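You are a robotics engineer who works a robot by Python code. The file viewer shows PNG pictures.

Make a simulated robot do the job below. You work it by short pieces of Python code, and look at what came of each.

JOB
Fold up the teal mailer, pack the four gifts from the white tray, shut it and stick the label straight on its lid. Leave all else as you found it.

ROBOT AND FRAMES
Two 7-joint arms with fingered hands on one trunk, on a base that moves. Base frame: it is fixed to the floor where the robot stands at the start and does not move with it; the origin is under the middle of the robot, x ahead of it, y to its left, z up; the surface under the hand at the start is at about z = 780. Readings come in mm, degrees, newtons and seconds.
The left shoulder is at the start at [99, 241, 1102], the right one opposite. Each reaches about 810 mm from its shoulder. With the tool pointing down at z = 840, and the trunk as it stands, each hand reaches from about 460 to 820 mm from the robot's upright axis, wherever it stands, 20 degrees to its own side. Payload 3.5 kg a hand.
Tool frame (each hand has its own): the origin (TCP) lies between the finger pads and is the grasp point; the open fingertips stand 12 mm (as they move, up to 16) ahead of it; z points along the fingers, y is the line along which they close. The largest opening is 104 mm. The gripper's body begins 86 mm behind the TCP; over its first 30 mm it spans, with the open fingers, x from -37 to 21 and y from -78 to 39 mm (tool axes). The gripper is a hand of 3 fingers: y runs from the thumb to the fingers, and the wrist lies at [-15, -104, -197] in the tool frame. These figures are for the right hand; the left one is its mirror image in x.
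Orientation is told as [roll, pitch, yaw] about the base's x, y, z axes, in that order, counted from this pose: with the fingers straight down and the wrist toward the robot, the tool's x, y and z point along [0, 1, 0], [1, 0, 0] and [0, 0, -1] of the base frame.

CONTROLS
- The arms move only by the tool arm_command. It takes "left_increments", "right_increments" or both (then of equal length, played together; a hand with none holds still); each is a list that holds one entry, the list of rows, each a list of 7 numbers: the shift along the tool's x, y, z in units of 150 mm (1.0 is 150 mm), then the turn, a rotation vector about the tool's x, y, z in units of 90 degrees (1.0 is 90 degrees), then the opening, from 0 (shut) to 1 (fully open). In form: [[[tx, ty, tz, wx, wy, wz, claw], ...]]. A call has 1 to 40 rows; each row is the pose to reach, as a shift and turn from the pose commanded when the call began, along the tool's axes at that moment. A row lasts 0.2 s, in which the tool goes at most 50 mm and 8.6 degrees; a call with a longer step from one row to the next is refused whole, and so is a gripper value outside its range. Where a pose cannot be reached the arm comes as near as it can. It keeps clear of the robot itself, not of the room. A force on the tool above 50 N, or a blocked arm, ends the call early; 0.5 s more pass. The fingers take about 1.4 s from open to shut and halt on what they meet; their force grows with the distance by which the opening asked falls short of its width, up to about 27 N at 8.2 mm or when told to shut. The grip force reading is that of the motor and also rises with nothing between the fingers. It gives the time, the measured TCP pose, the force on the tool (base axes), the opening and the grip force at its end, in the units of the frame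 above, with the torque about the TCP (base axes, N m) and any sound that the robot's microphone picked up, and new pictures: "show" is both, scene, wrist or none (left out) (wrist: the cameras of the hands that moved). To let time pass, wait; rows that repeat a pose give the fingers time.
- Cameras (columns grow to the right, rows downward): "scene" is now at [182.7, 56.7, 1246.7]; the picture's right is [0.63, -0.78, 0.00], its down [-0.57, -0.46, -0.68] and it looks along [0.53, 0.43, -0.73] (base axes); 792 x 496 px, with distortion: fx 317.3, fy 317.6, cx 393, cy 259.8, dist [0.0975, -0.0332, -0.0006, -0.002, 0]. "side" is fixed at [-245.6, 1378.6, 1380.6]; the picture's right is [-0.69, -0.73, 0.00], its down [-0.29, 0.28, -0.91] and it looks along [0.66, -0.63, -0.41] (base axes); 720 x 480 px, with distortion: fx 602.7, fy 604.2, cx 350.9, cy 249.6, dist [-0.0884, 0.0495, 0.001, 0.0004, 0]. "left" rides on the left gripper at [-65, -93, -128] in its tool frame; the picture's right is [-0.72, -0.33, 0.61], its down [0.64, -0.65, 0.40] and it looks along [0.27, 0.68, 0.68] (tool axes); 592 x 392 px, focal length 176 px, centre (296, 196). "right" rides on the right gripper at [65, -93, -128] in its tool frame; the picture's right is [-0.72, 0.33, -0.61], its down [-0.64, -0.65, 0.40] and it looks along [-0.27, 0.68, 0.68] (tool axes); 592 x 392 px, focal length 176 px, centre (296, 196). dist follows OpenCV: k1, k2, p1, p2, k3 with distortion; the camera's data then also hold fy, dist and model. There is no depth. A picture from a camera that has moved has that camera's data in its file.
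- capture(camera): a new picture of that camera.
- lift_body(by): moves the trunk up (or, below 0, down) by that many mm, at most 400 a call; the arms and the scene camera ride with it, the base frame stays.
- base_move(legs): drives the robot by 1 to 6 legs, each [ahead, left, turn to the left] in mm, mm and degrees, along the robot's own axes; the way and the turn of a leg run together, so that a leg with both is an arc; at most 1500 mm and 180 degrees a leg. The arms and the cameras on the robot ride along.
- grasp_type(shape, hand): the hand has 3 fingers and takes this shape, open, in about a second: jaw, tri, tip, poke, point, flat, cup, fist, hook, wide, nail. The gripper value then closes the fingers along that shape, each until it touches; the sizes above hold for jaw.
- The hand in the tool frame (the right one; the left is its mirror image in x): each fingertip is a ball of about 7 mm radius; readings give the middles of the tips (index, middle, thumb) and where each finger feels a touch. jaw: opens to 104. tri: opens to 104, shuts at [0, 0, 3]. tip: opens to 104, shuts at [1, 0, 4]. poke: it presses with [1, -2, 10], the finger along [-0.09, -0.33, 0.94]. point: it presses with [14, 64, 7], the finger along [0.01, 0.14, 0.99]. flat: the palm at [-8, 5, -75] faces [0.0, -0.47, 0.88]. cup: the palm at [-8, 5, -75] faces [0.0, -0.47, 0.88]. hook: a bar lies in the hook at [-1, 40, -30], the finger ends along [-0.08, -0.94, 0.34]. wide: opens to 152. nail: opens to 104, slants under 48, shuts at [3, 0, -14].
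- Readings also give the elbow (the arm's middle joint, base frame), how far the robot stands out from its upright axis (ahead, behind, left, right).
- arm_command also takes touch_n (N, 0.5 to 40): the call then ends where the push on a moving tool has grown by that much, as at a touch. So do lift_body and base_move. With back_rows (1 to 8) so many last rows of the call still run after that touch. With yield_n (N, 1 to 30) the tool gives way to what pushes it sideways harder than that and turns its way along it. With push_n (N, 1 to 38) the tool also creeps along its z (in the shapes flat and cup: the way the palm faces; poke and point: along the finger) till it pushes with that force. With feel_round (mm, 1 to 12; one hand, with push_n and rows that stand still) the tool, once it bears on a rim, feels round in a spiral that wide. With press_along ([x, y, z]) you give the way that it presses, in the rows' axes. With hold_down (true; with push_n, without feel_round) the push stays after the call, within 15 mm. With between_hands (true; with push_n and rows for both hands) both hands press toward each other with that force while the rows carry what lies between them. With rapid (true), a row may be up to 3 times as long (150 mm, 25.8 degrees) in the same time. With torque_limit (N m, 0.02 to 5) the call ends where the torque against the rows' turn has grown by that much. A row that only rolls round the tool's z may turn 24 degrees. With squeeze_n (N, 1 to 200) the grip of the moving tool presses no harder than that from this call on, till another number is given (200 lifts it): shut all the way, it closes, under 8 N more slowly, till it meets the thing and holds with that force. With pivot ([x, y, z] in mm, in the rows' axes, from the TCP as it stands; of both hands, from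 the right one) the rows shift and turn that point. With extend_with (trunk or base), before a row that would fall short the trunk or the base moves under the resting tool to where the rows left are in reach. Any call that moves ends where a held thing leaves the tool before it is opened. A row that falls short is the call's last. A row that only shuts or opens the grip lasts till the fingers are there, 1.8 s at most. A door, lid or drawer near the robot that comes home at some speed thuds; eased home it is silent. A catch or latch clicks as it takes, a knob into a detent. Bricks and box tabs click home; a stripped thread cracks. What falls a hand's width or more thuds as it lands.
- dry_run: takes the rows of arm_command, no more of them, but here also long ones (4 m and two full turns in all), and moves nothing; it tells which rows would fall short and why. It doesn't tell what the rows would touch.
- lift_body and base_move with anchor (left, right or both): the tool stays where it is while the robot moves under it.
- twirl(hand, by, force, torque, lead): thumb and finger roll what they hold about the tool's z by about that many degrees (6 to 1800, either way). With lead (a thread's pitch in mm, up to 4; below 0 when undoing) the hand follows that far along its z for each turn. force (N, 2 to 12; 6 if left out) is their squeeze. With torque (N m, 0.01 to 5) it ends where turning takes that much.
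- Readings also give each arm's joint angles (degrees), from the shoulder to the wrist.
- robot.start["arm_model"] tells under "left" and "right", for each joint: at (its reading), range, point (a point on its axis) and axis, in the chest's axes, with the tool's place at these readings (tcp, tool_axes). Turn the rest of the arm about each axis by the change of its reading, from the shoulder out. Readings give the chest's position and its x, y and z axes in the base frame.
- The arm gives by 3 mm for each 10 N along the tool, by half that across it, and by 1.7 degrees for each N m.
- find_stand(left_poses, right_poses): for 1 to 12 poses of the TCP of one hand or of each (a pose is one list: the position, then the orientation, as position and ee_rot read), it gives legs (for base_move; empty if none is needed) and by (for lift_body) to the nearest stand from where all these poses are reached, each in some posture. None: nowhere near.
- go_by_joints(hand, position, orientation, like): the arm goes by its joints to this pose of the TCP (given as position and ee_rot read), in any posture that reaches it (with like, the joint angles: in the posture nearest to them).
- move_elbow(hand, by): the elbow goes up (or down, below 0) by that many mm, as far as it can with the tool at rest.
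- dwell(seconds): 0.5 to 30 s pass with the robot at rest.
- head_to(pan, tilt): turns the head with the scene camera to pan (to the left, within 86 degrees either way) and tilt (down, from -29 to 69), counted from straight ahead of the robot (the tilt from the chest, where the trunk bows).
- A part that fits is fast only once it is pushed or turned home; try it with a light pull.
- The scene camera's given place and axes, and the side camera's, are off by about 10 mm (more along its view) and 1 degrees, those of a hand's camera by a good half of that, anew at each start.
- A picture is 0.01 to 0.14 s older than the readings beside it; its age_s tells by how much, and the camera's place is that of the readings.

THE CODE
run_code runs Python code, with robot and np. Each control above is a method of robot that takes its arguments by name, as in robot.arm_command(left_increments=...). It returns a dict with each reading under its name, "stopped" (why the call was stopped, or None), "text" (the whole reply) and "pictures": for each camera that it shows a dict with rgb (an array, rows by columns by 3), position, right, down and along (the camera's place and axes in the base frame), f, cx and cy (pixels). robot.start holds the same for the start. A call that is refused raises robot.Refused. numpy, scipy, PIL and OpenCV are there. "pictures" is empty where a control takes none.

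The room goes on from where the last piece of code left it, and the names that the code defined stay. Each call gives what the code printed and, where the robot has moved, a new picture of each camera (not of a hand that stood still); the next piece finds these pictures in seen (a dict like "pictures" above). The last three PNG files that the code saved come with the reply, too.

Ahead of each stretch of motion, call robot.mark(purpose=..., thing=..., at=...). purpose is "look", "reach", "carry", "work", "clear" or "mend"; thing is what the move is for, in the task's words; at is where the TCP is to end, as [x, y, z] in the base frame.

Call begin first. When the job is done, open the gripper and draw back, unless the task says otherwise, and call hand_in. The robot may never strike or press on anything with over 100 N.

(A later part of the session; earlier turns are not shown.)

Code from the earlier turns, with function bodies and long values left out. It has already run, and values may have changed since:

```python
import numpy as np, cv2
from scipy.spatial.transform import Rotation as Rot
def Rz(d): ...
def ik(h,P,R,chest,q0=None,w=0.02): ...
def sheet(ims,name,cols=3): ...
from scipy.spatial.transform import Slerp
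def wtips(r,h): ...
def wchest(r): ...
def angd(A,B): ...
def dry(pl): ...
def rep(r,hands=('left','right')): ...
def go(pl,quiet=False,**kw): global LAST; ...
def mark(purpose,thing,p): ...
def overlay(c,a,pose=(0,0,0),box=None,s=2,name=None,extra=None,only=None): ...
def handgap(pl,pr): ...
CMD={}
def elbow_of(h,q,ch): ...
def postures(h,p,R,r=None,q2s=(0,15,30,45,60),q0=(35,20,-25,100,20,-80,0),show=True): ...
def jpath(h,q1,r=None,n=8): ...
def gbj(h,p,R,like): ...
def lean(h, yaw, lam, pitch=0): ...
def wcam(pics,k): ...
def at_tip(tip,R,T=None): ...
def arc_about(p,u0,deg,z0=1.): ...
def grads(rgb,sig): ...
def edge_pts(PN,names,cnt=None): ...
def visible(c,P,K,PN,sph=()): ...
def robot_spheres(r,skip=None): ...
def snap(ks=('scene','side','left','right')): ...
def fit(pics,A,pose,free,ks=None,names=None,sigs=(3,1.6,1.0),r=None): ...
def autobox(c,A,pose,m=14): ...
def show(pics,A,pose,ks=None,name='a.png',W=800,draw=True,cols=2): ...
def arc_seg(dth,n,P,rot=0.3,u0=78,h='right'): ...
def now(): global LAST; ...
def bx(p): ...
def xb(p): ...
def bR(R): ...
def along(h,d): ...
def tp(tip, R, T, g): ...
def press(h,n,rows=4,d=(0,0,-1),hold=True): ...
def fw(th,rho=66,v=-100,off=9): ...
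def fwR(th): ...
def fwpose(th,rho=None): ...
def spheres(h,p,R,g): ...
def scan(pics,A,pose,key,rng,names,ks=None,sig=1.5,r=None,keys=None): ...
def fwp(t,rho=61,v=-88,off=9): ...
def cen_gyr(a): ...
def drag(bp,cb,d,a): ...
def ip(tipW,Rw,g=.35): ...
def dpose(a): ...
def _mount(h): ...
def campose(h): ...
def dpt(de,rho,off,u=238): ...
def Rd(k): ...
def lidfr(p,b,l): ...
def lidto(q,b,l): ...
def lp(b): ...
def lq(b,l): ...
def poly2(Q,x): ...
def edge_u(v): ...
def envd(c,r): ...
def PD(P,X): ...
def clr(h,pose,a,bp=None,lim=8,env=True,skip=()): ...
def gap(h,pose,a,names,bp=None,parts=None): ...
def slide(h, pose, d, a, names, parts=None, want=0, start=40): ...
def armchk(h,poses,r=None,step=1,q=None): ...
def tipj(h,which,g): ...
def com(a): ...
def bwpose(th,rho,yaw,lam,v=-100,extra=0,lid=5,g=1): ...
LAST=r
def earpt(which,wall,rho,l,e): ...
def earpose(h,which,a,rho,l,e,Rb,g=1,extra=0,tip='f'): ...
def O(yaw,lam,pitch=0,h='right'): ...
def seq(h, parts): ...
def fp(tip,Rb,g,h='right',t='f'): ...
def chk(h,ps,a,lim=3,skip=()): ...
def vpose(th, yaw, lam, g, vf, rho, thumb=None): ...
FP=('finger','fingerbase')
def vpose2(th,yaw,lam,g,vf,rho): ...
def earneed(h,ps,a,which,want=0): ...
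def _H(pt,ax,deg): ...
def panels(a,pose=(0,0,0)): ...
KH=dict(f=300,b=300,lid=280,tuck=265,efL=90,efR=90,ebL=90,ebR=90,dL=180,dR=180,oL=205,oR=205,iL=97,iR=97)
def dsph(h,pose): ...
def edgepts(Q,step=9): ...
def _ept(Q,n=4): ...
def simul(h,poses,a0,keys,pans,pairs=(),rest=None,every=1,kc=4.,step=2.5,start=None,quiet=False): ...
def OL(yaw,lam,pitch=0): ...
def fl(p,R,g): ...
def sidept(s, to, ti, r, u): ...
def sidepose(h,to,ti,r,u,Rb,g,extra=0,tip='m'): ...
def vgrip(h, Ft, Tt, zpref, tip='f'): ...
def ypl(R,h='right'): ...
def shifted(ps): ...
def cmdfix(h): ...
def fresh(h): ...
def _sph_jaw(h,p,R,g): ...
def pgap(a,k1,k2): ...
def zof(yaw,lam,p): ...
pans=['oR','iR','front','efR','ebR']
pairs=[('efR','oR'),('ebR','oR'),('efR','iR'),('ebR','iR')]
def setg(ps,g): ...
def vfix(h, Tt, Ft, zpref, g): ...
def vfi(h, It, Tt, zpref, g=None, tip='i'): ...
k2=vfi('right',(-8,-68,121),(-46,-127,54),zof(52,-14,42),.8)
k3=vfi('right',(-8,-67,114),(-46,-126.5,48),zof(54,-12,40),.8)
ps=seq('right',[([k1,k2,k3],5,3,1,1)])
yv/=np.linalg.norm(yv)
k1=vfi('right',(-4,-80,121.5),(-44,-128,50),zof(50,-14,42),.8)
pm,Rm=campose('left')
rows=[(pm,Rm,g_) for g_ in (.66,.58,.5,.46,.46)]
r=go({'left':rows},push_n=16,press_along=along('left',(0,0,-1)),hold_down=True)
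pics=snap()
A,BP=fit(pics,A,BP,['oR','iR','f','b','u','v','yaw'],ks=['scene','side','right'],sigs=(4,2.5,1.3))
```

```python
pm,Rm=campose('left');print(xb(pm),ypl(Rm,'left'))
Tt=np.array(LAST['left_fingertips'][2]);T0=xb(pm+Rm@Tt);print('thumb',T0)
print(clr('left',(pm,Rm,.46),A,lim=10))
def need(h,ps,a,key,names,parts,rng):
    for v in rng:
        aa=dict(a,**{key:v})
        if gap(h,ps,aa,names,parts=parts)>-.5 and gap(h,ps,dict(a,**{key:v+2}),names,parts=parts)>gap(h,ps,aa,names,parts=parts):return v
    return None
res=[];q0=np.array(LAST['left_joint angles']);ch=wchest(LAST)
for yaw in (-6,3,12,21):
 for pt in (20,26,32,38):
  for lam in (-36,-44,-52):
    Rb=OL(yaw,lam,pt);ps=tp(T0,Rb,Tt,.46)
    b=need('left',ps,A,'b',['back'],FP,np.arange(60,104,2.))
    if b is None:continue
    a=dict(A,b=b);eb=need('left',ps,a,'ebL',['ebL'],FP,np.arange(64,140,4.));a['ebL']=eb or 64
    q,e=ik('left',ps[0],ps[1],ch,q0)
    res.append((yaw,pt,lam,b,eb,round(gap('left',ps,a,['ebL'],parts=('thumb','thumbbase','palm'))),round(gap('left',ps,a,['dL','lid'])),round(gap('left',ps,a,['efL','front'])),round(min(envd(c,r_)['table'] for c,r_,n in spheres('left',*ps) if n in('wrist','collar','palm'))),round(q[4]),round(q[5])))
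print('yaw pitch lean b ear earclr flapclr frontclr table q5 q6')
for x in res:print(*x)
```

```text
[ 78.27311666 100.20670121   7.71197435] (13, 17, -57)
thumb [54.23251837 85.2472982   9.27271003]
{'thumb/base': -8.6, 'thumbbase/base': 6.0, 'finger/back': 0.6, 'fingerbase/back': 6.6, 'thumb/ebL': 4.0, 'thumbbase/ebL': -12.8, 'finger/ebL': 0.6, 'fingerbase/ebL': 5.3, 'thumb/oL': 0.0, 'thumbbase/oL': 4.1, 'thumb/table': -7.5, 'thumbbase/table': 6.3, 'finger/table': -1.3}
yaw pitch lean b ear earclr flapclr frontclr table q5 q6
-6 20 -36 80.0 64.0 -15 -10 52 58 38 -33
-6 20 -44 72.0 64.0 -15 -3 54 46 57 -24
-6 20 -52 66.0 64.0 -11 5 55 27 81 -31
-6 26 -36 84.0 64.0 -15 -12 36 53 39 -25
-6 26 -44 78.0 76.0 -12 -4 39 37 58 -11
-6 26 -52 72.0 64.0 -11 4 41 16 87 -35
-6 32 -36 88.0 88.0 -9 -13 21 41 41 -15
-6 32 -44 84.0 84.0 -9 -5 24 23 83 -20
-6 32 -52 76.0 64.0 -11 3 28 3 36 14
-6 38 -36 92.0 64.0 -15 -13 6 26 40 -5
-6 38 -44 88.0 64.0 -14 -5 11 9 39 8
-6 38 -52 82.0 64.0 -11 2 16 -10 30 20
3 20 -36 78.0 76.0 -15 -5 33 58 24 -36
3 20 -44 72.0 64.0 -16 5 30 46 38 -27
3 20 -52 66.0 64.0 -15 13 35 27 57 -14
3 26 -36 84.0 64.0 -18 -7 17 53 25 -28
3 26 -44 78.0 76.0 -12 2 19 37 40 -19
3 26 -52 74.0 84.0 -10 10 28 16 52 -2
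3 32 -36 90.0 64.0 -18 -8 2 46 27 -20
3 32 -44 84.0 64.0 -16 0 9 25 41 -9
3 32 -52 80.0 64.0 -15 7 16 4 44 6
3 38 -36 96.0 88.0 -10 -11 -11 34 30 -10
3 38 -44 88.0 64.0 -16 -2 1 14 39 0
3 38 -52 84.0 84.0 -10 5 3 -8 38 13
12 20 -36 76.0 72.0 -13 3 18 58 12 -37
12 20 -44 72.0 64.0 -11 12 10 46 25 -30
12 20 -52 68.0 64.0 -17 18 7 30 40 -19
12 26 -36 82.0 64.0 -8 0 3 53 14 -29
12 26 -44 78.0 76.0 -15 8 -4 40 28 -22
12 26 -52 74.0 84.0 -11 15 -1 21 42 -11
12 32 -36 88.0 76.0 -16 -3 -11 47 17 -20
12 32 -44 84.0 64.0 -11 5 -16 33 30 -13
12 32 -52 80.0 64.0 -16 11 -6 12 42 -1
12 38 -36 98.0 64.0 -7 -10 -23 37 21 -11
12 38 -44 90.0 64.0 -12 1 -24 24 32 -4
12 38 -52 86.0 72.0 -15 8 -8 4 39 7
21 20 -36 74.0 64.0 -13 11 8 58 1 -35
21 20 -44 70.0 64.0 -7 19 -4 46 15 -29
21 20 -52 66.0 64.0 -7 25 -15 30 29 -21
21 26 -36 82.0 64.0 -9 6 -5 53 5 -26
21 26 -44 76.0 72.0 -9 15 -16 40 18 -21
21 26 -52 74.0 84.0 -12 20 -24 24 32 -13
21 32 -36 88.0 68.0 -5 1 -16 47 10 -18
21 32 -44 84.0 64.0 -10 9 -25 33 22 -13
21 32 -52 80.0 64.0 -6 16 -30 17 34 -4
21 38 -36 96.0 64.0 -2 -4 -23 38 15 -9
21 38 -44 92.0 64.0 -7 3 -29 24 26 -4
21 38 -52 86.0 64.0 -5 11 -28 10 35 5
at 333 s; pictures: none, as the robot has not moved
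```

```python
p,R,g=CMD['right'];k1=(p+Rz(BP[2])@np.array([0,-20,3.5]),R,g)
mark('work','teal mailer, let the right outer wall back to upright',k1[0])
r=go({'right':seq('right',[([k1],6,3,0,0)])});print(xb(wtips(r,'right')))
pm,Rm=campose('left');CMD['left']=(pm,Rm,.46);T0w=pm+Rm@Tt
R1=bR(OL(10,-38,27));sl=Slerp([0,1],Rot.from_matrix([Rm,R1]));rows=[]
for t in (.1,.26,.44,.62,.8,.93,1,1):
    Rt=sl(t).as_matrix();rows.append((T0w-Rt@(Tt+t*np.array([4,0,0])),Rt,.46))
mark('work','teal mailer, draw the back wall upright',rows[-1][0])
r=go({'left':rows},push_n=14,press_along=along('left',(0,0,-1)),hold_down=True);rep(r,('right',));print(r['left_fingertips'],xb(wtips(r,'left')))
pics=snap();A.update(oR=90,iR=33,ebR=94,efR=92)
A['b']=scan(pics,A,BP,'b',np.arange(58,95,1.),['lid','tuck','back','dR','dL'])
A,BP=fit(pics,A,BP,['oR','iR','f','b','u','v','yaw'],ks=['scene','side','right'],sigs=(4,2.5,1.3));show(pics,A,BP)
```

```text
t 335.6 stopped: None | right joints allow a turn about the tool's z of: [70.0, -220.0]
  right p [-129.  -146.2   89.3] err [ 1.3  1.  -0.1] 0.1 F [-0.1 -1.1 -0.4] M [ 0.06 -0.04  0.  ] w 83.3 0.1 {'right_touch': [[10.3, 52.7, 10.9], None, None]}
     tips [[-109.4, -118.6, 124.1], [-95.5, -128.2, 120.0], [-151.8, -165.5, 50.7]] q [-13, 23, 5, 120, 103, -51, -65] elb [-507. -365.  122.]
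[[  -2.41479818  -96.65303257  124.05050901]
 [  11.87430711 -105.74162607  120.007127  ]
 [ -42.8648308  -145.27869137   50.66740355]]
t 337.7 stopped: None | left joints allow a turn about the tool's z of: [300.0, 0.0]
  left p [-22.7  72.   15.8] err [0. 0. 0.] 0.0 F [ 2.3  6.  17.7] M [-1.47  0.69  0.4 ] w 44.7 0.1 {'left_still pressing with': 14, 'left_touch': [[-12.0, 38.9, -36.9], None, [-10.5, -26.4, 11.8]]}
     tips [[4.1, 70.6, 29.6], [7.3, 83.7, 21.0], [-45.3, 57.0, 10.9]] q [-4, 4, -14, 112, 20, -25, 18] elb [-469.  257.   90.]
t 337.7 stopped: None | left joints allow a turn about the tool's z of: [300.0, 0.0]
  right p [-128.8 -146.3   88.9] err [ 1.5  1.  -0.5] 0.2 F [-0.9 -1.7 -0.7] M [ 0.04 -0.   -0.01] w 83.3 0.0 {'right_touch': [[10.3, 51.7, 10.7], None, None]}
     tips [[-109.2, -118.5, 123.6], [-95.3, -128.2, 119.5], [-151.7, -165.5, 50.3]] q [-13, 23, 5, 120, 103, -51, -65] elb [-507. -365.  122.]
[[-4.9, 29.6, 3.1], [11.1, 30.5, 2.7], [-12.7, -24.4, 2.2]] [[103.18190382  97.03808762  29.60884455]
 [105.79220346 110.27730249  20.95554891]
 [ 54.36031398  81.38292063  10.92681809]]
scan b [(76.0, 241), (88.0, 47), (94.0, 17)]
fit {'f': 63.3, 'efL': -6.0, 'dR': 45.0, 'b': 75.8, 'lid': 2.0, 'efR': 92.0, 'ebR': 94.0, 'ebL': 64.1, 'dL': 0.0, 'oR': 89.1, 'iR': 36.2} [-104.06, -18.52, -3.01] 1121
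at 338 s; pictures: scene, right, left, side, a.png
```

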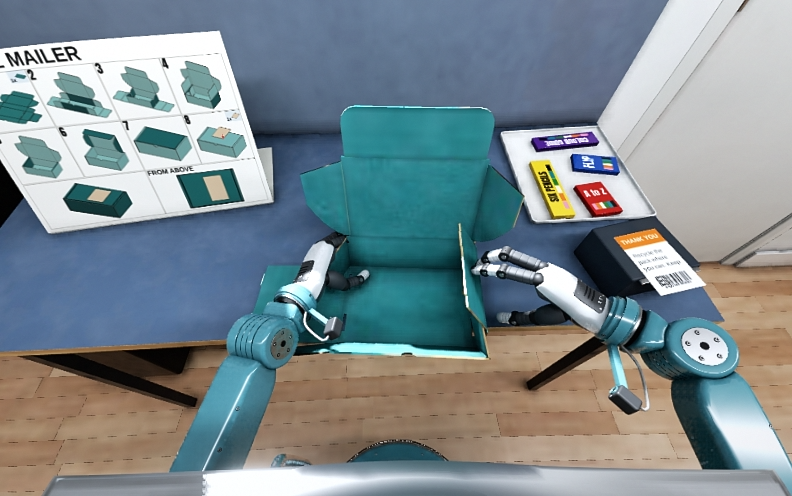

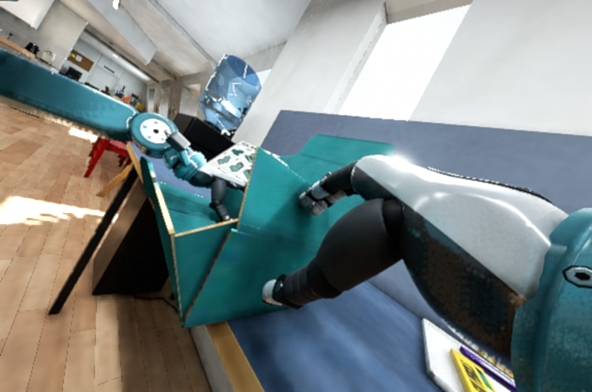

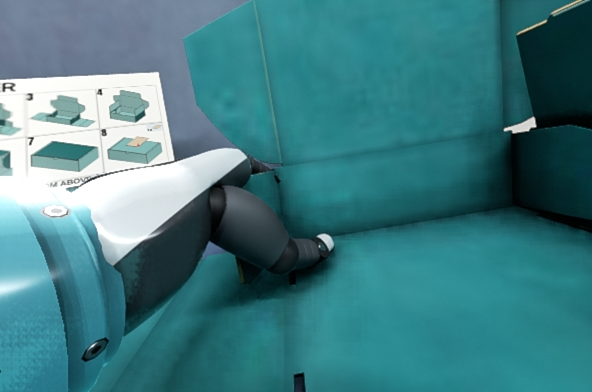

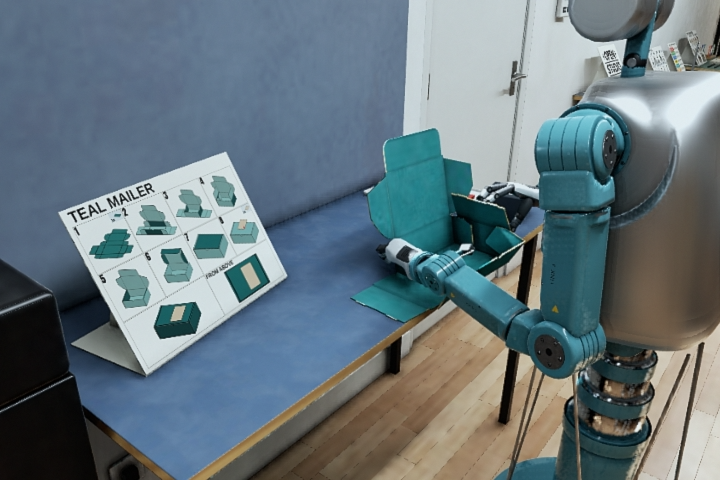

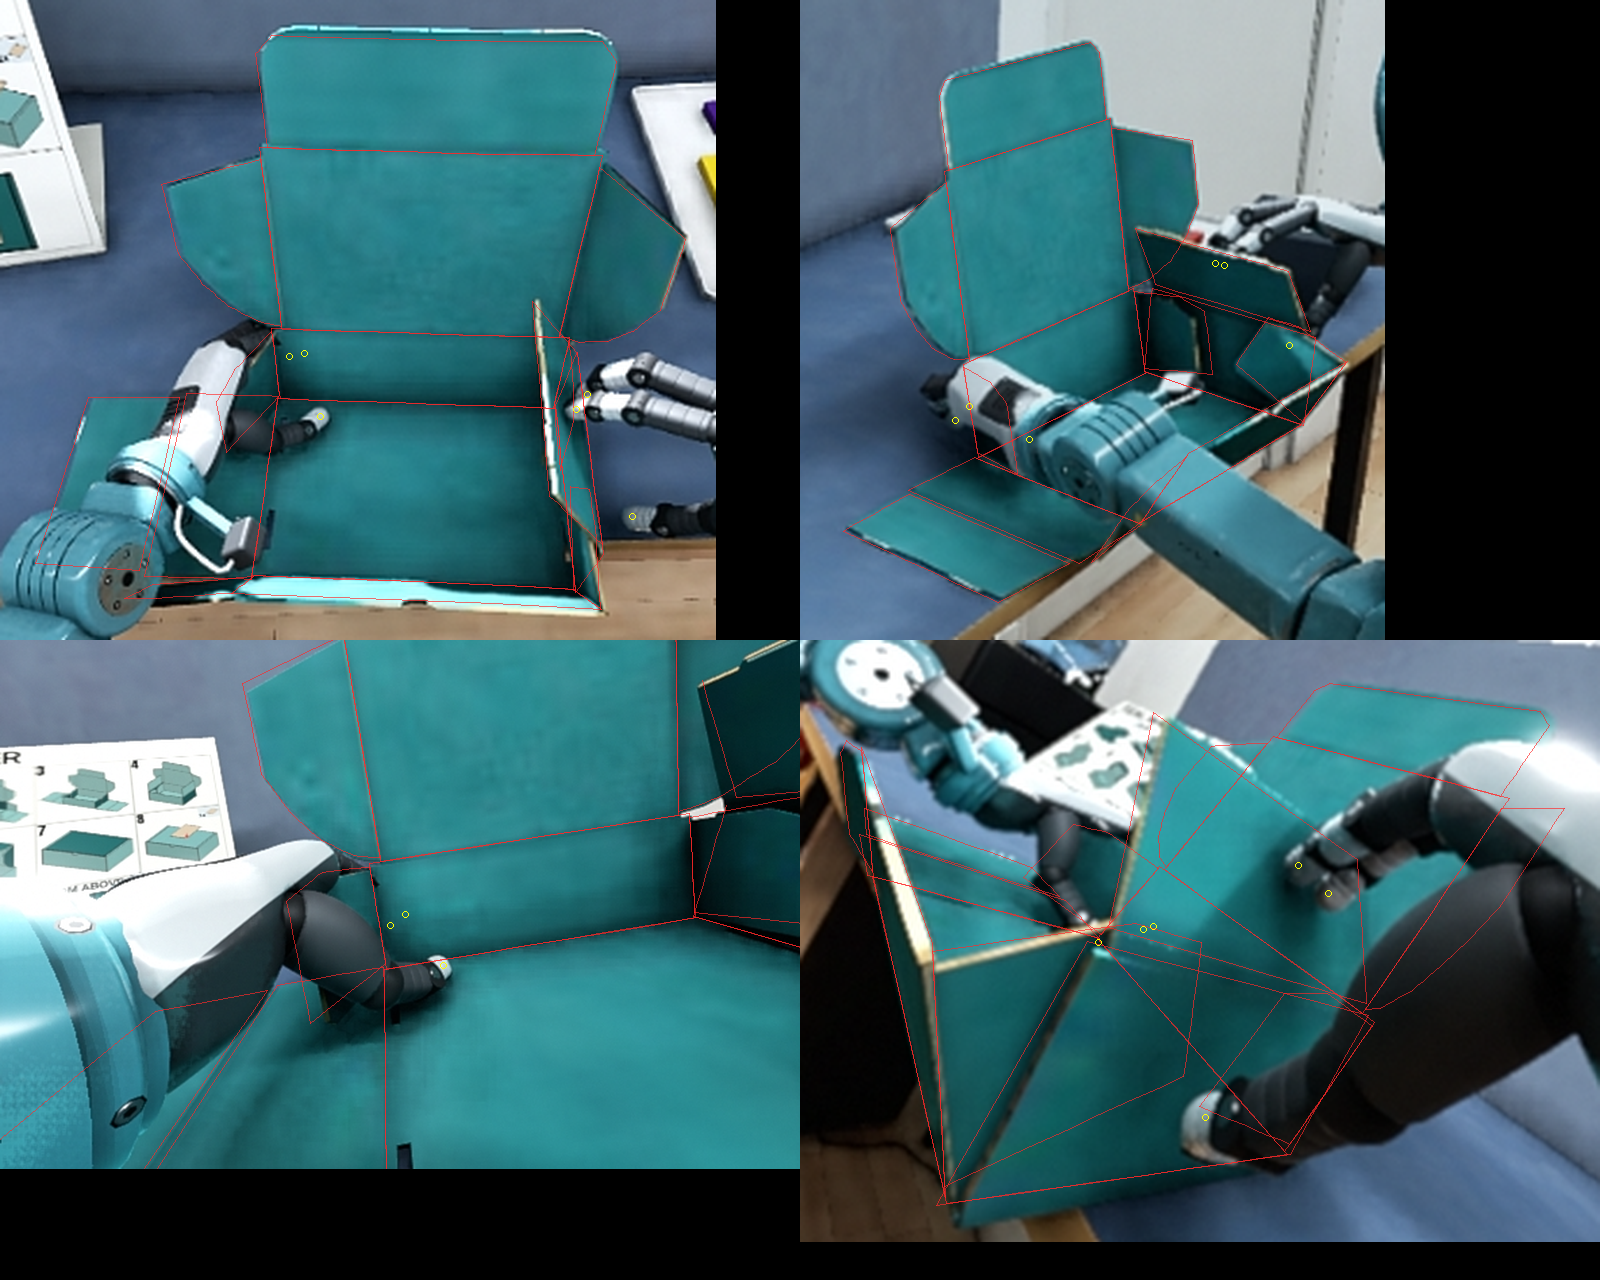

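```python
r=robot.dwell(seconds=.5);LAST=r;rep(r);print(r['left_fingertips'],xb(wtips(r,'left')))
pics=snap()
ims=[overlay(wcam(pics,'scene'),None,BP,(220,190,420,380),4),overlay(wcam(pics,'side'),None,BP,(350,200,560,400),3.8),overlay(wcam(pics,'left'),None,BP,(170,110,370,310),3.8),overlay(wcam(pics,'right'),None,BP,(110,120,290,280),4.4)]
sheet(ims,'a.png',2)
```

```text
t 338.6 stopped: None | 
  left p [-22.7  72.   16. ] err [0.  0.  0.2] 0.0 F [ 1.6  5.3 17.5] M [-1.44  0.66  0.4 ] w 48.9 0.1 {'left_mean force': [1.02, 6.0, 17.42], 'left_still pressing with': 14, 'left_touch': [[-11.8, 39.6, -36.6], None, [-8.2, -25.1, 9.7]]}
     tips [[3.8, 69.5, 30.5], [7.3, 83.7, 21.2], [-46.7, 58.2, 10.8]] q [-4, 4, -14, 112, 20, -25, 18] elb [-469.  258.   89.]
  right p [-128.8 -146.3   89.1] err [ 1.5  1.  -0.3] 0.1 F [ 0.1 -2.6  1.2] M [ 0.06  0.   -0.06] w 83.5 0.1 {'right_mean force': [0.08, -1.39, 0.95], 'right_touch': [[10.1, 54.0, 10.4], None, None]}
     tips [[-108.4, -117.9, 124.2], [-95.3, -128.3, 119.8], [-151.6, -165.5, 50.5]] q [-13, 23, 5, 120, 103, -51, -65] elb [-507. -365.  122.]
[[-6.2, 29.5, 3.2], [11.1, 30.5, 2.7], [-11.8, -25.6, 1.1]] [[103.135538    93.55351338  30.4540054 ]
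 [105.78983293 107.94216951  21.15554891]
 [ 53.22266207  79.58529356  10.82306931]]
at 339 s; pictures: scene, left, side, a.png
```

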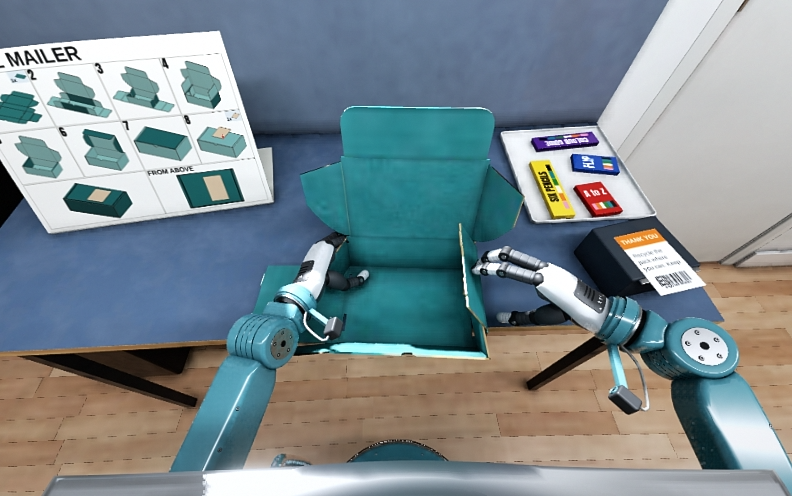

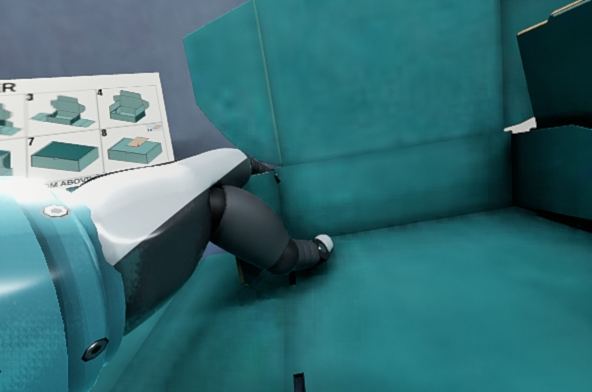

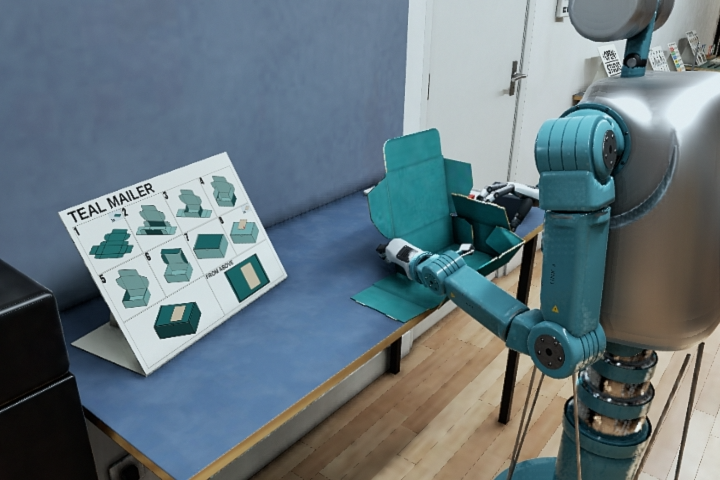

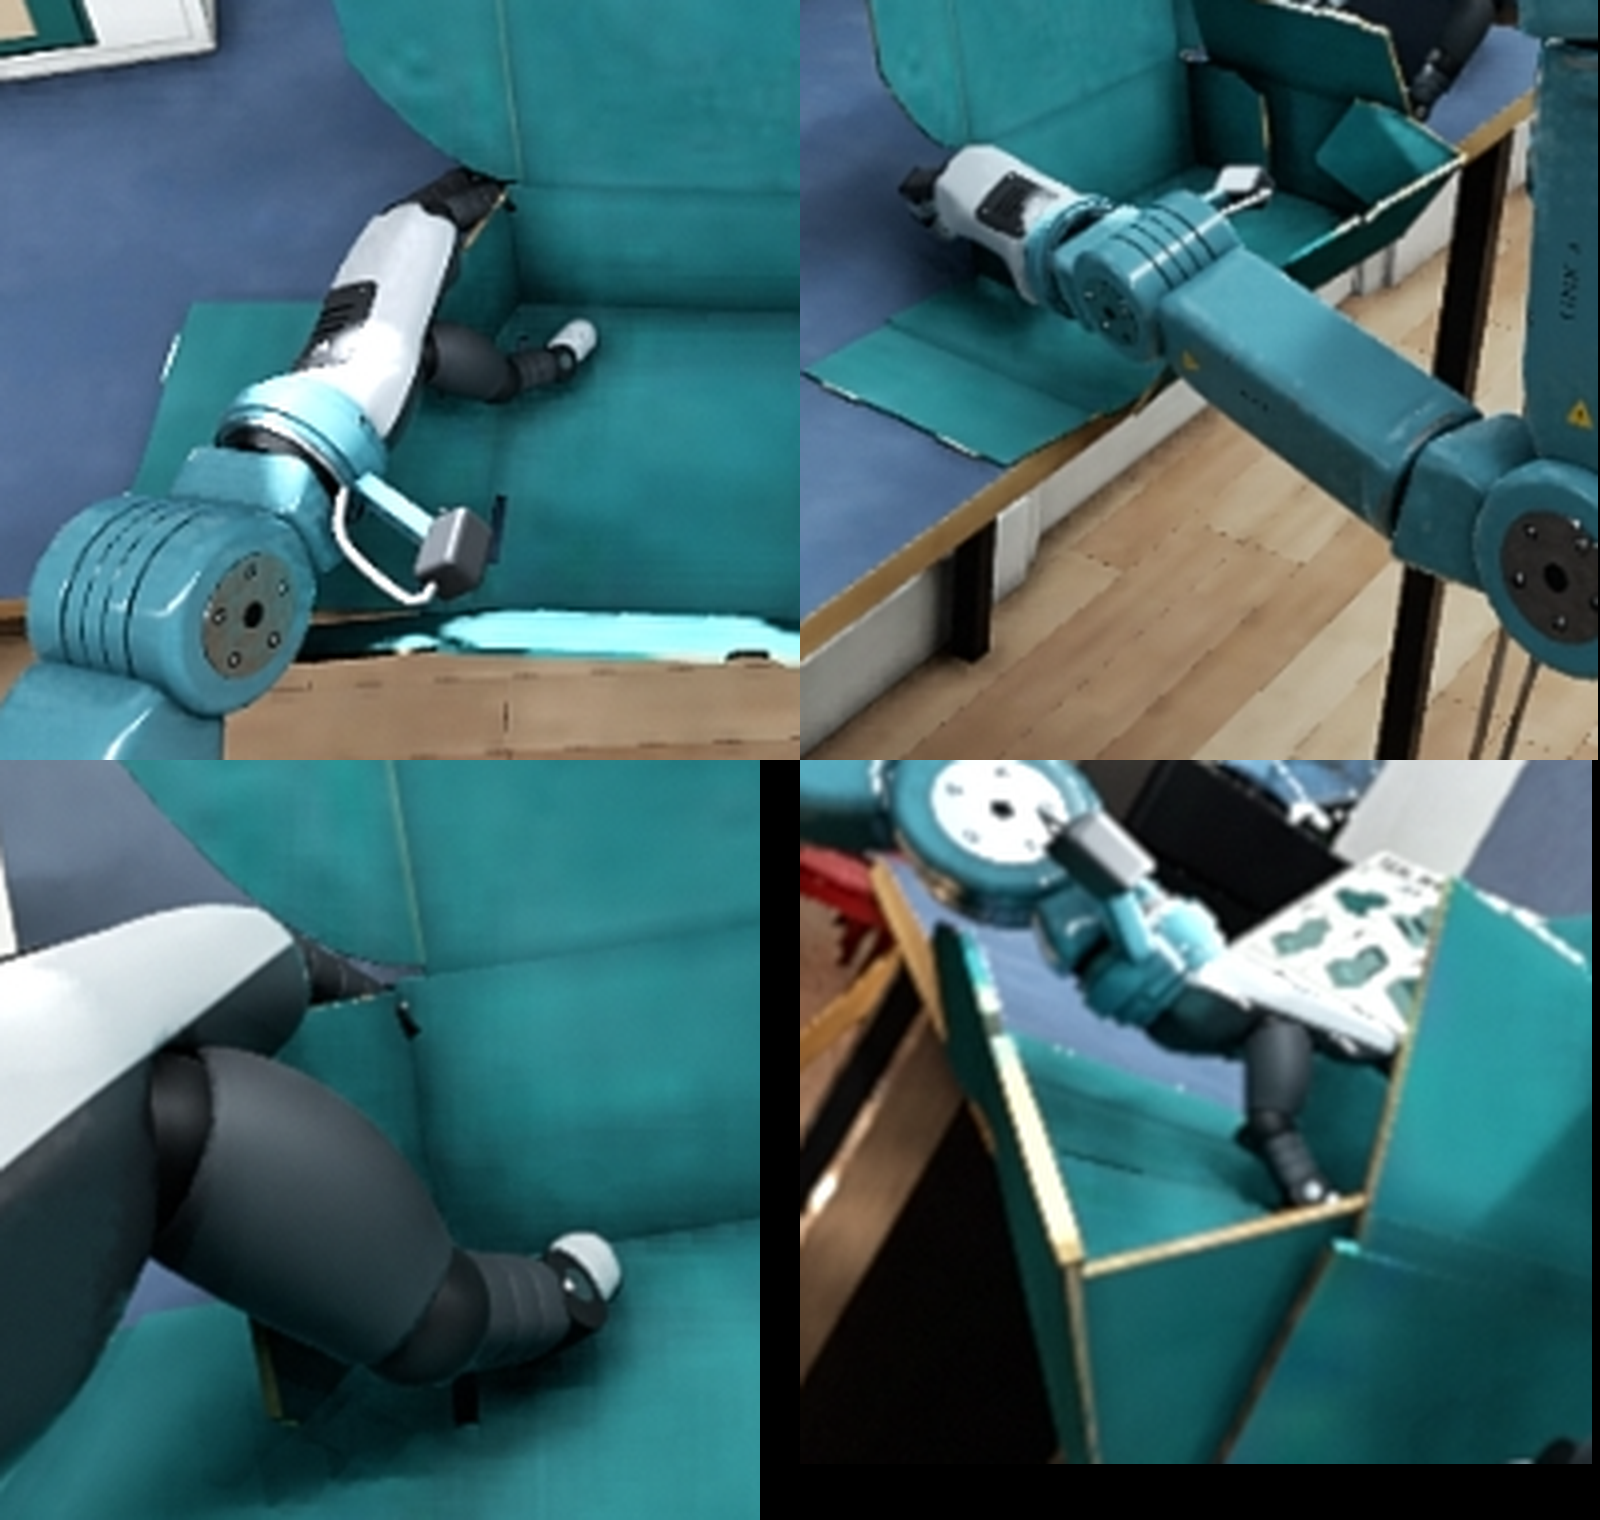

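```python
KH['iR']=KH['iL']=165
def wallpt(f,rho,v,off): 
    t=np.radians(f);return np.array([-76-rho*np.cos(t)-off*np.sin(t),v,1+rho*np.sin(t)-off*np.cos(t)])
def fv(to,ti,r,uf,Tt,lam,it=4):
    # fingers touch the inner wall near r, thumb tip at Tt
    p,m=sidept(-1,to,ti,r,uf);F=p+m*9;a=dict(A,oR=to,iR=ti)
    for i in range(it):
        y=F-np.array(Tt);yaw=np.degrees(np.arctan2(y[1],y[0]));pt=np.degrees(np.arcsin(y[2]/np.linalg.norm(y)))
        ps=vgrip('right',F,Tt,zof(yaw,lam,pt));_,s=slide('right',ps,m,a,['iR'],parts=FP,start=14);F=F+m*s
    return ps
KF2=[(88,35,40,-12,(-80,-146,52),-30),(88,34,36,-24,(-116,-134,53),-40),(88,34,36,-26,wallpt(63,62,-104,14),-45),(88,35,36,-26,wallpt(63,60,-102,9),-45),(89,38,36,-22,wallpt(76,56,-102,9),-45),(89,42,36,-18,wallpt(87,52,-102,9),-45),(90,62,36,-16,wallpt(87,50,-102,9),-43),(90,85,36,-14,wallpt(87,48,-102,9),-40)]
PF=[fv(*k) for k in KF2];print([(ypl(p[1]),round(float(p[2]),2)) for p in PF])
rest0=dict(A,oR=52,iR=16,efR=60,f=63,ebR=66)
keys=['oR','iR','f','efR','ebR'];pairs2=pairs+[('oR','front'),('oR','back')]
o,rest=simul('right',PF,A,keys,pans,pairs,rest=rest0,start=CMD['right'])
for p,a_ in zip(PF,o):print(clr('right',p,a_,skip=('iR',),lim=6))
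armchk('right',PF);d=dry({'right':PF})
```

```text
[((32, 43, -29), 0.87), ((16, 36, -40), 0.97), ((-2, 39, -45), 0.95), ((-3, 40, -45), 0.91), ((0, 42, -45), 0.82), ((2, 44, -45), 0.76), ((12, 40, -43), 0.75), ((18, 34, -40), 0.73)]
0 [ -48. -127.   90.] 0.87 {'oR': 85, 'iR': 41, 'f': 64, 'efR': 88, 'ebR': 89} {'finger/iR': 1.5, 'efR/oR': 0.3, 'ebR/oR': 0.5, 'efR/iR': 0.3}
1 [ -71. -123.   89.] 0.97 {'oR': 85, 'iR': 40, 'f': 64, 'efR': 88, 'ebR': 89} {'finger/iR': 1.5, 'efR/oR': 0.3, 'ebR/oR': 0.5, 'efR/iR': 0.3}
2 [ -73. -108.   87.] 0.95 {'oR': 85, 'iR': 40, 'f': 64, 'efR': 88, 'ebR': 89} {'finger/iR': 1.5, 'efR/oR': 0.3, 'ebR/oR': 0.5, 'efR/iR': 0.3}
3 [ -71. -106.   87.] 0.91 {'oR': 86, 'iR': 40, 'f': 64, 'efR': 88, 'ebR': 89} {'finger/iR': 1.5, 'efR/oR': 0.3, 'ebR/oR': 0.5, 'efR/iR': 0.4}
4 [ -62. -104.   88.] 0.82 {'oR': 88, 'iR': 39, 'f': 75, 'efR': 89, 'ebR': 89} {'finger/iR': 1.4, 'thumb/front': 1.2, 'efR/oR': 0.7, 'ebR/oR': 0.5}
5 [ -55. -103.   87.] 0.76 {'oR': 90, 'iR': 39, 'f': 86, 'efR': 90, 'ebR': 90} {'finger/iR': 1.5, 'thumb/front': 2.3, 'efR/oR': 0.8, 'ebR/oR': 0.6}
6 [-53. -96.  82.] 0.75 {'oR': 90, 'iR': 60, 'f': 86, 'efR': 90, 'ebR': 90} {'finger/iR': 3.7, 'thumb/front': 2.4, 'efR/oR': 1.4, 'ebR/oR': 1.1, 'ebR/iR': 1.8}
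7 [-52. -92.  76.] 0.73 {'oR': 90, 'iR': 83, 'f': 86, 'efR': 90, 'ebR': 90} {'finger/iR': 4.4, 'thumb/front': 2.4, 'efR/oR': 1.2, 'ebR/oR': 1.9, 'ebR/iR': 2.1}
{}
{}
{'thumb/front': 4.5, 'thumb/efR': 4.7}
{'thumb/front': 0.9, 'thumb/efR': 1.0}
{'thumb/front': -0.3, 'thumb/efR': 2.1}
{'thumb/front': -0.6, 'thumb/efR': 3.7}
{'thumb/front': -0.6, 'thumb/efR': 1.7, 'thumb/oR': 3.5}
{'thumb/front': -0.3, 'thumb/efR': 0.1, 'thumb/oR': 1.7}
0 [-158. -143.   90.] [-22  22   7 128  98 -45 -54] 0.0 elb [-549. -358.  134.] wr [-271. -330.  139.] env 129 label
1 [-182. -137.   89.] [-31  18   7 134  89 -39 -41] 0.0 elb [-593. -334.  148.] wr [-314. -309.  143.] env 172 table
2 [-183. -122.   87.] [-39   3   2 135  90 -29 -55] 0.0 elb [-636. -255.  164.] wr [-359. -255.  123.] env 197 table
3 [-180. -121.   87.] [-39   1   2 135  92 -28 -59] 0.0 elb [-636. -246.  164.] wr [-359. -251.  119.] env 195 table
4 [-171. -119.   88.] [-36   3   2 133  94 -31 -60] 0.0 elb [-622. -256.  152.] wr [-345. -258.  115.] env 181 table
5 [-164. -118.   87.] [-33   3   3 130  98 -34 -63] 0.0 elb [-610. -259.  143.] wr [-333. -264.  107.] env 166 table
6 [-162. -112.   82.] [-27  11   3 130  90 -38 -48] 0.0 elb [-582. -300.  131.] wr [-303. -281.  119.] env 149 table
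7 [-161. -108.   76.] [-23  14   2 131  78 -43 -34] 0.0 elb [-563. -313.  124.] wr [-285. -284.  136.] env 146 table
DRY 8 rows: every row is in reach
right fingertips at the last pose, as now bent (base frame): [[471.0, 277.0, 883.0], [480.0, 267.0, 874.0], [398.0, 243.0, 826.0]]
at 339 s; pictures: scene, side
```

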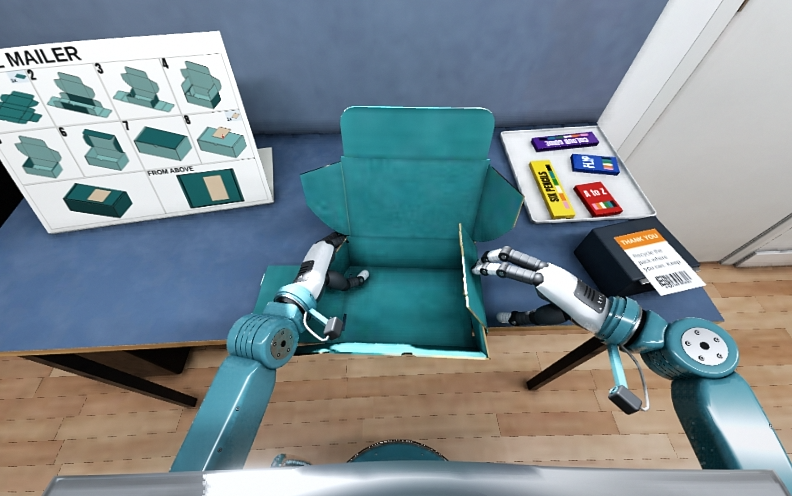

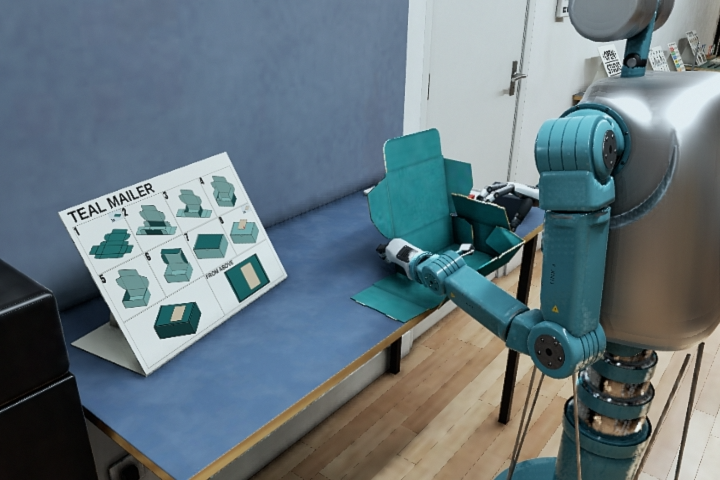

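```python
pmL,RmL=campose('left');print([clr('left',(pmL,RmL,.46),dict(A,f=f_),lim=20,env=False,skip=('base','oL','iL','back','ebL','dL','lid')) for f_ in (63,75,87)])
ps=seq('right',[(PF[:3],14,5,2,0),(PF[3:6],7,3,2,1)])
chk('right',ps[:8],A,lim=3,skip=('iR',))
mark('work','teal mailer, push the front wall upright',PF[5][0])
r=go({'right':ps});rep(r,('left',));print(r['right_fingertips'],xb(wtips(r,'right')))
pics=snap();A.update(oR=90,iR=42,f=86,efR=91,ebR=91)
A['f']=scan(pics,A,BP,'f',np.arange(66,100,1.),['front'],ks=['scene','right'])
A,BP=fit(pics,A,BP,['oR','iR','f','b','u','v','yaw'],ks=['scene','side','right'],sigs=(3,2,1.3));show(pics,A,BP)
```

```text
[{'wrist/efL': -3.1}, {'cam/front': 10.2, 'wrist/efL': -7.6, 'cam/efL': 15.5}, {'cam/front': 4.0, 'collar/efL': 9.6, 'wrist/efL': -6.4, 'cam/efL': 10.5}]
t 341.9 stopped: None | right joints allow a turn about the tool's z of: [10.0, -200.0] / the left wrist leant on something, up to 4 N
  right p [-165.1 -116.    88.1] err [-1.   2.1  1.2] 0.4 F [-3.2 -1.4  1.9] M [ 0.   -0.08 -0.04] w 40.3 4.6 {'right_touch': [[5.1, 22.7, 7.9], [-14.9, 27.0, 11.6], [-2.1, -19.3, 6.0]]}
     tips [[-147.1, -108.7, 106.6], [-137.7, -122.5, 100.5], [-180.7, -114.0, 71.5]] q [-33, 12, -2, 131, 102, -24, -65] elb [-606. -302.  147.]
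t 341.9 stopped: None | right joints allow a turn about the tool's z of: [10.0, -200.0] / the left wrist leant on something, up to 4 N
  left p [-24.2  72.   17.1] err [-1.5  0.1  1.3] 1.6 F [-0.7  4.5 15. ] M [-0.6   0.28  0.09] w 43.7 1.0 {'left_still pressing with': 14, 'left_touch': [[-13.5, 36.7, -40.6], None, [-6.0, -23.4, 10.5]]}
     tips [[3.3, 69.6, 30.8], [5.8, 82.1, 22.1], [-44.8, 60.8, 11.8]] q [-4, 4, -14, 112, 19, -26, 17] elb [-468.  259.   88.]
[[6.0, 25.8, 4.6], [-11.5, 28.4, 3.0], [0.6, -22.7, 2.1]] [[ -38.24253159  -92.30282783  106.6400896 ]
 [ -28.15411332 -105.58642355  100.52945122]
 [ -71.50512039  -99.34233827   71.54442777]]
scan f [(94.0, 63), (75.0, 59)]
fit {'f': 88.4, 'efL': -6.0, 'dR': 45.0, 'b': 80.8, 'lid': 2.0, 'efR': 91.0, 'ebR': 91.0, 'ebL': 64.1, 'dL': 0.0, 'oR': 87.6, 'iR': 61.6} [-99.03, -24.46, 0.25] 1082
at 342 s; pictures: scene, right, left, side, a.png
```

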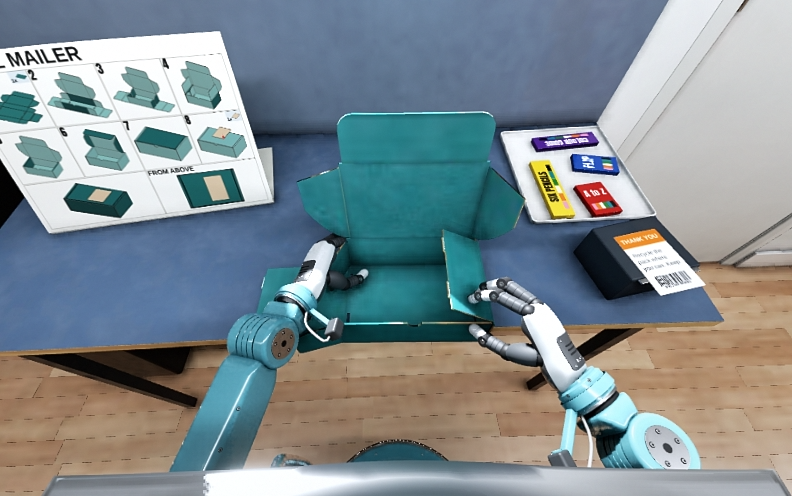

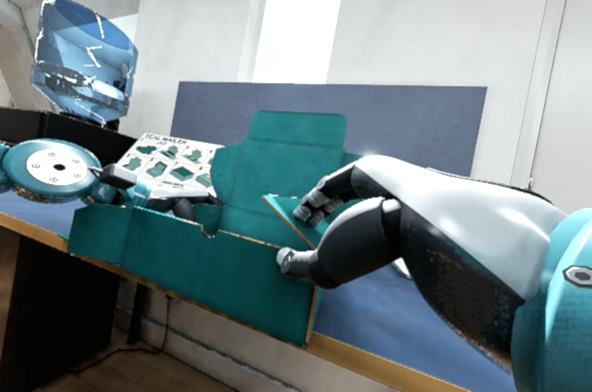

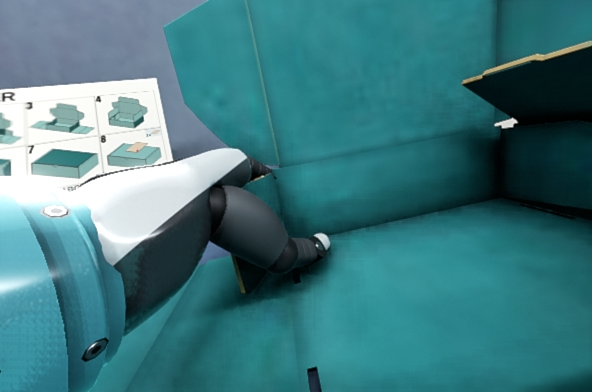

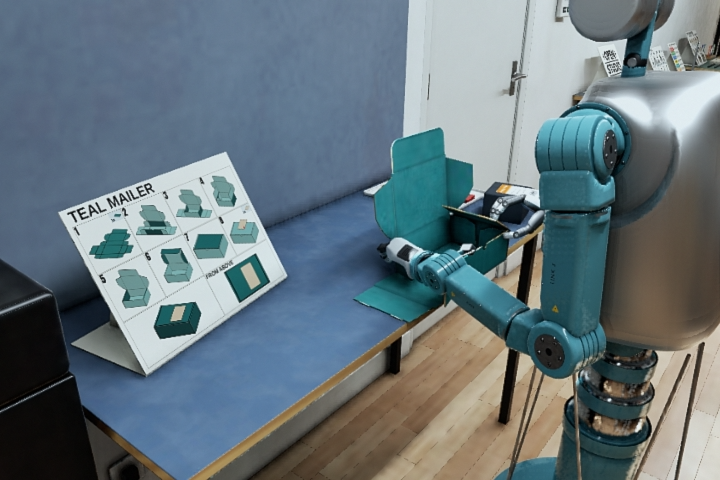

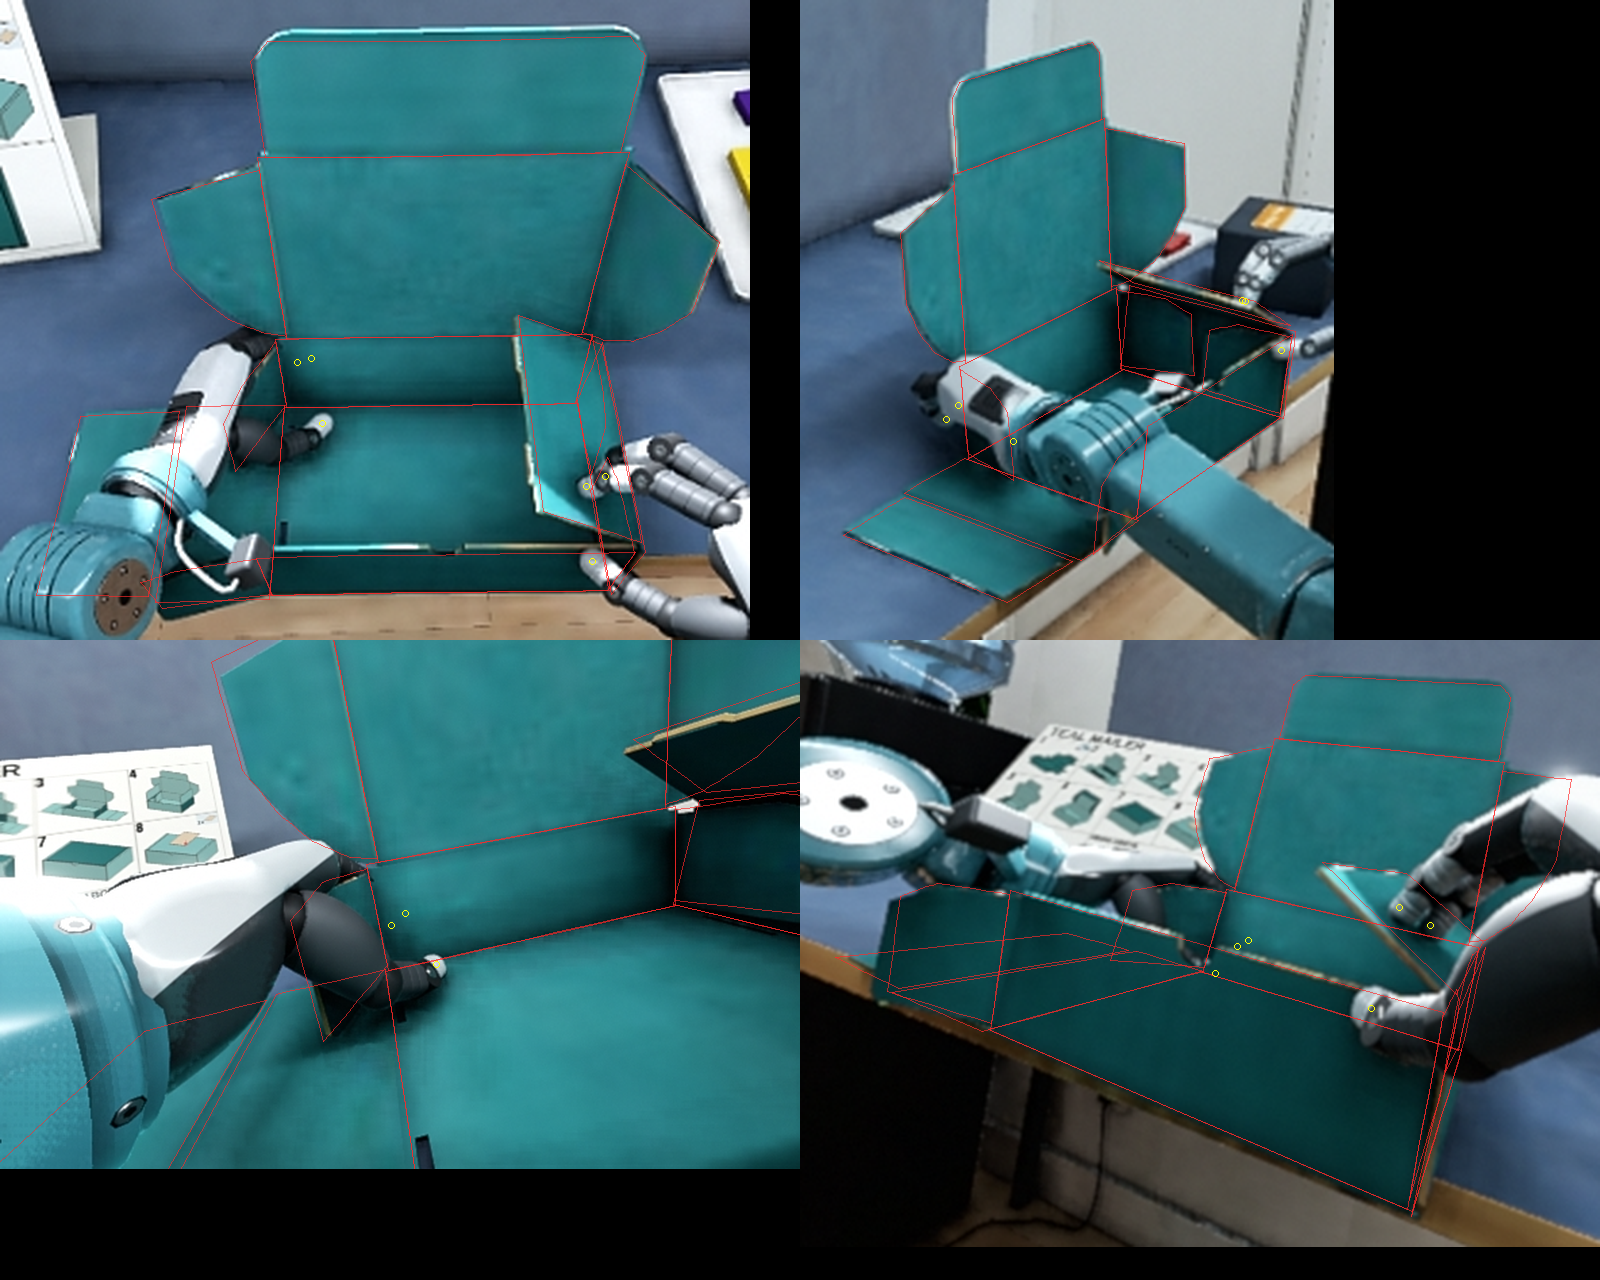

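```python
import os, inspect
os.chdir('/workdir/runs/start0')
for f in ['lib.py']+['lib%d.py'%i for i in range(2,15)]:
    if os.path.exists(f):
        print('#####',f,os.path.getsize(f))
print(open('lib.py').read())
```

```text
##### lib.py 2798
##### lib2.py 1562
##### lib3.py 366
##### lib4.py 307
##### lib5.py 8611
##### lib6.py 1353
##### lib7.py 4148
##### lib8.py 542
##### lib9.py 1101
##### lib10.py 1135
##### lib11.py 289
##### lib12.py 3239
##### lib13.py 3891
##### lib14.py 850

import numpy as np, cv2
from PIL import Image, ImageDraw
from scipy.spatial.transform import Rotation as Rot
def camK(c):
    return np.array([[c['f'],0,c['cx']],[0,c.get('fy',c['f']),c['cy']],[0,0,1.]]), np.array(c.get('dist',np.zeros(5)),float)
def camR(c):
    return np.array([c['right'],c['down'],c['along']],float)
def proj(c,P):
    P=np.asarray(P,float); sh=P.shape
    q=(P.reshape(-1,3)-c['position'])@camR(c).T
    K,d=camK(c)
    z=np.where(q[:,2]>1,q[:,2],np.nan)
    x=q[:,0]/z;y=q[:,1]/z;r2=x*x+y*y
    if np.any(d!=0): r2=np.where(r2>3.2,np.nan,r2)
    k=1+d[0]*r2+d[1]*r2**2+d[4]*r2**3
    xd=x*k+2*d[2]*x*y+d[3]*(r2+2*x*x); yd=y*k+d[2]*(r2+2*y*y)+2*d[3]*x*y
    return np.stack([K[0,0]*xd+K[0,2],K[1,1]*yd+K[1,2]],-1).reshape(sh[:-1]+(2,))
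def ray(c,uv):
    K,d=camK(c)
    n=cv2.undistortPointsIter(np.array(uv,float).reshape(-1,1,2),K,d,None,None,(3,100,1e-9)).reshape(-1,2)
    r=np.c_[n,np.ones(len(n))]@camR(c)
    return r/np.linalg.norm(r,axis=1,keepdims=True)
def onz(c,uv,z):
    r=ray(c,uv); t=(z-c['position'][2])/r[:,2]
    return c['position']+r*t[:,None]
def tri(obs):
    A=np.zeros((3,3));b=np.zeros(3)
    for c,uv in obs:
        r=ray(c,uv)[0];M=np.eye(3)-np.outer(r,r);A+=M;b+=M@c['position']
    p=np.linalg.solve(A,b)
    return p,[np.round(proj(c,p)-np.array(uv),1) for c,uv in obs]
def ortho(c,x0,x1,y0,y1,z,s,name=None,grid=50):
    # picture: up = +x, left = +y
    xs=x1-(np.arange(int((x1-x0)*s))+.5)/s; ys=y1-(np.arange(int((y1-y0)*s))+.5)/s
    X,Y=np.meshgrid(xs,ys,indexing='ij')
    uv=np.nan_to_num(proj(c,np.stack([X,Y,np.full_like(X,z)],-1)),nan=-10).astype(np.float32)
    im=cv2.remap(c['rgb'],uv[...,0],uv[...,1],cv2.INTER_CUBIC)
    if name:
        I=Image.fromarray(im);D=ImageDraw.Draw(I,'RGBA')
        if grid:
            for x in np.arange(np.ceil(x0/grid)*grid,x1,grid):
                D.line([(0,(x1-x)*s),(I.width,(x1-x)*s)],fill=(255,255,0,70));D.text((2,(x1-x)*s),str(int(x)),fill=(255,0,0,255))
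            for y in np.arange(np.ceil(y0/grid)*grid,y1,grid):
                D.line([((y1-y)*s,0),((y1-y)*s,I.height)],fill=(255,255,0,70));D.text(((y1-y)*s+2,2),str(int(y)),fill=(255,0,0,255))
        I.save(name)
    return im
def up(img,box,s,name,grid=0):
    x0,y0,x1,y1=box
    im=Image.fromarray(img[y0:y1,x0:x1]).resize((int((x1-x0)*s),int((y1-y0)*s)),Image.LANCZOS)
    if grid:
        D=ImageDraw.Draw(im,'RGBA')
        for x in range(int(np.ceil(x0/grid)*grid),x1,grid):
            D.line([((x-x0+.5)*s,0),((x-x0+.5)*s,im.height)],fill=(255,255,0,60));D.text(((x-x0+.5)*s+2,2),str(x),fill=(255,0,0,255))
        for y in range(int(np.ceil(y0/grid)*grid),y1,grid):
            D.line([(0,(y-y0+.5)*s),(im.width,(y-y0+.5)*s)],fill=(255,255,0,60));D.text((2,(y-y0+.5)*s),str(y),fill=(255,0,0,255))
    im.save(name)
at 342 s; pictures: none, as the robot has not moved
```

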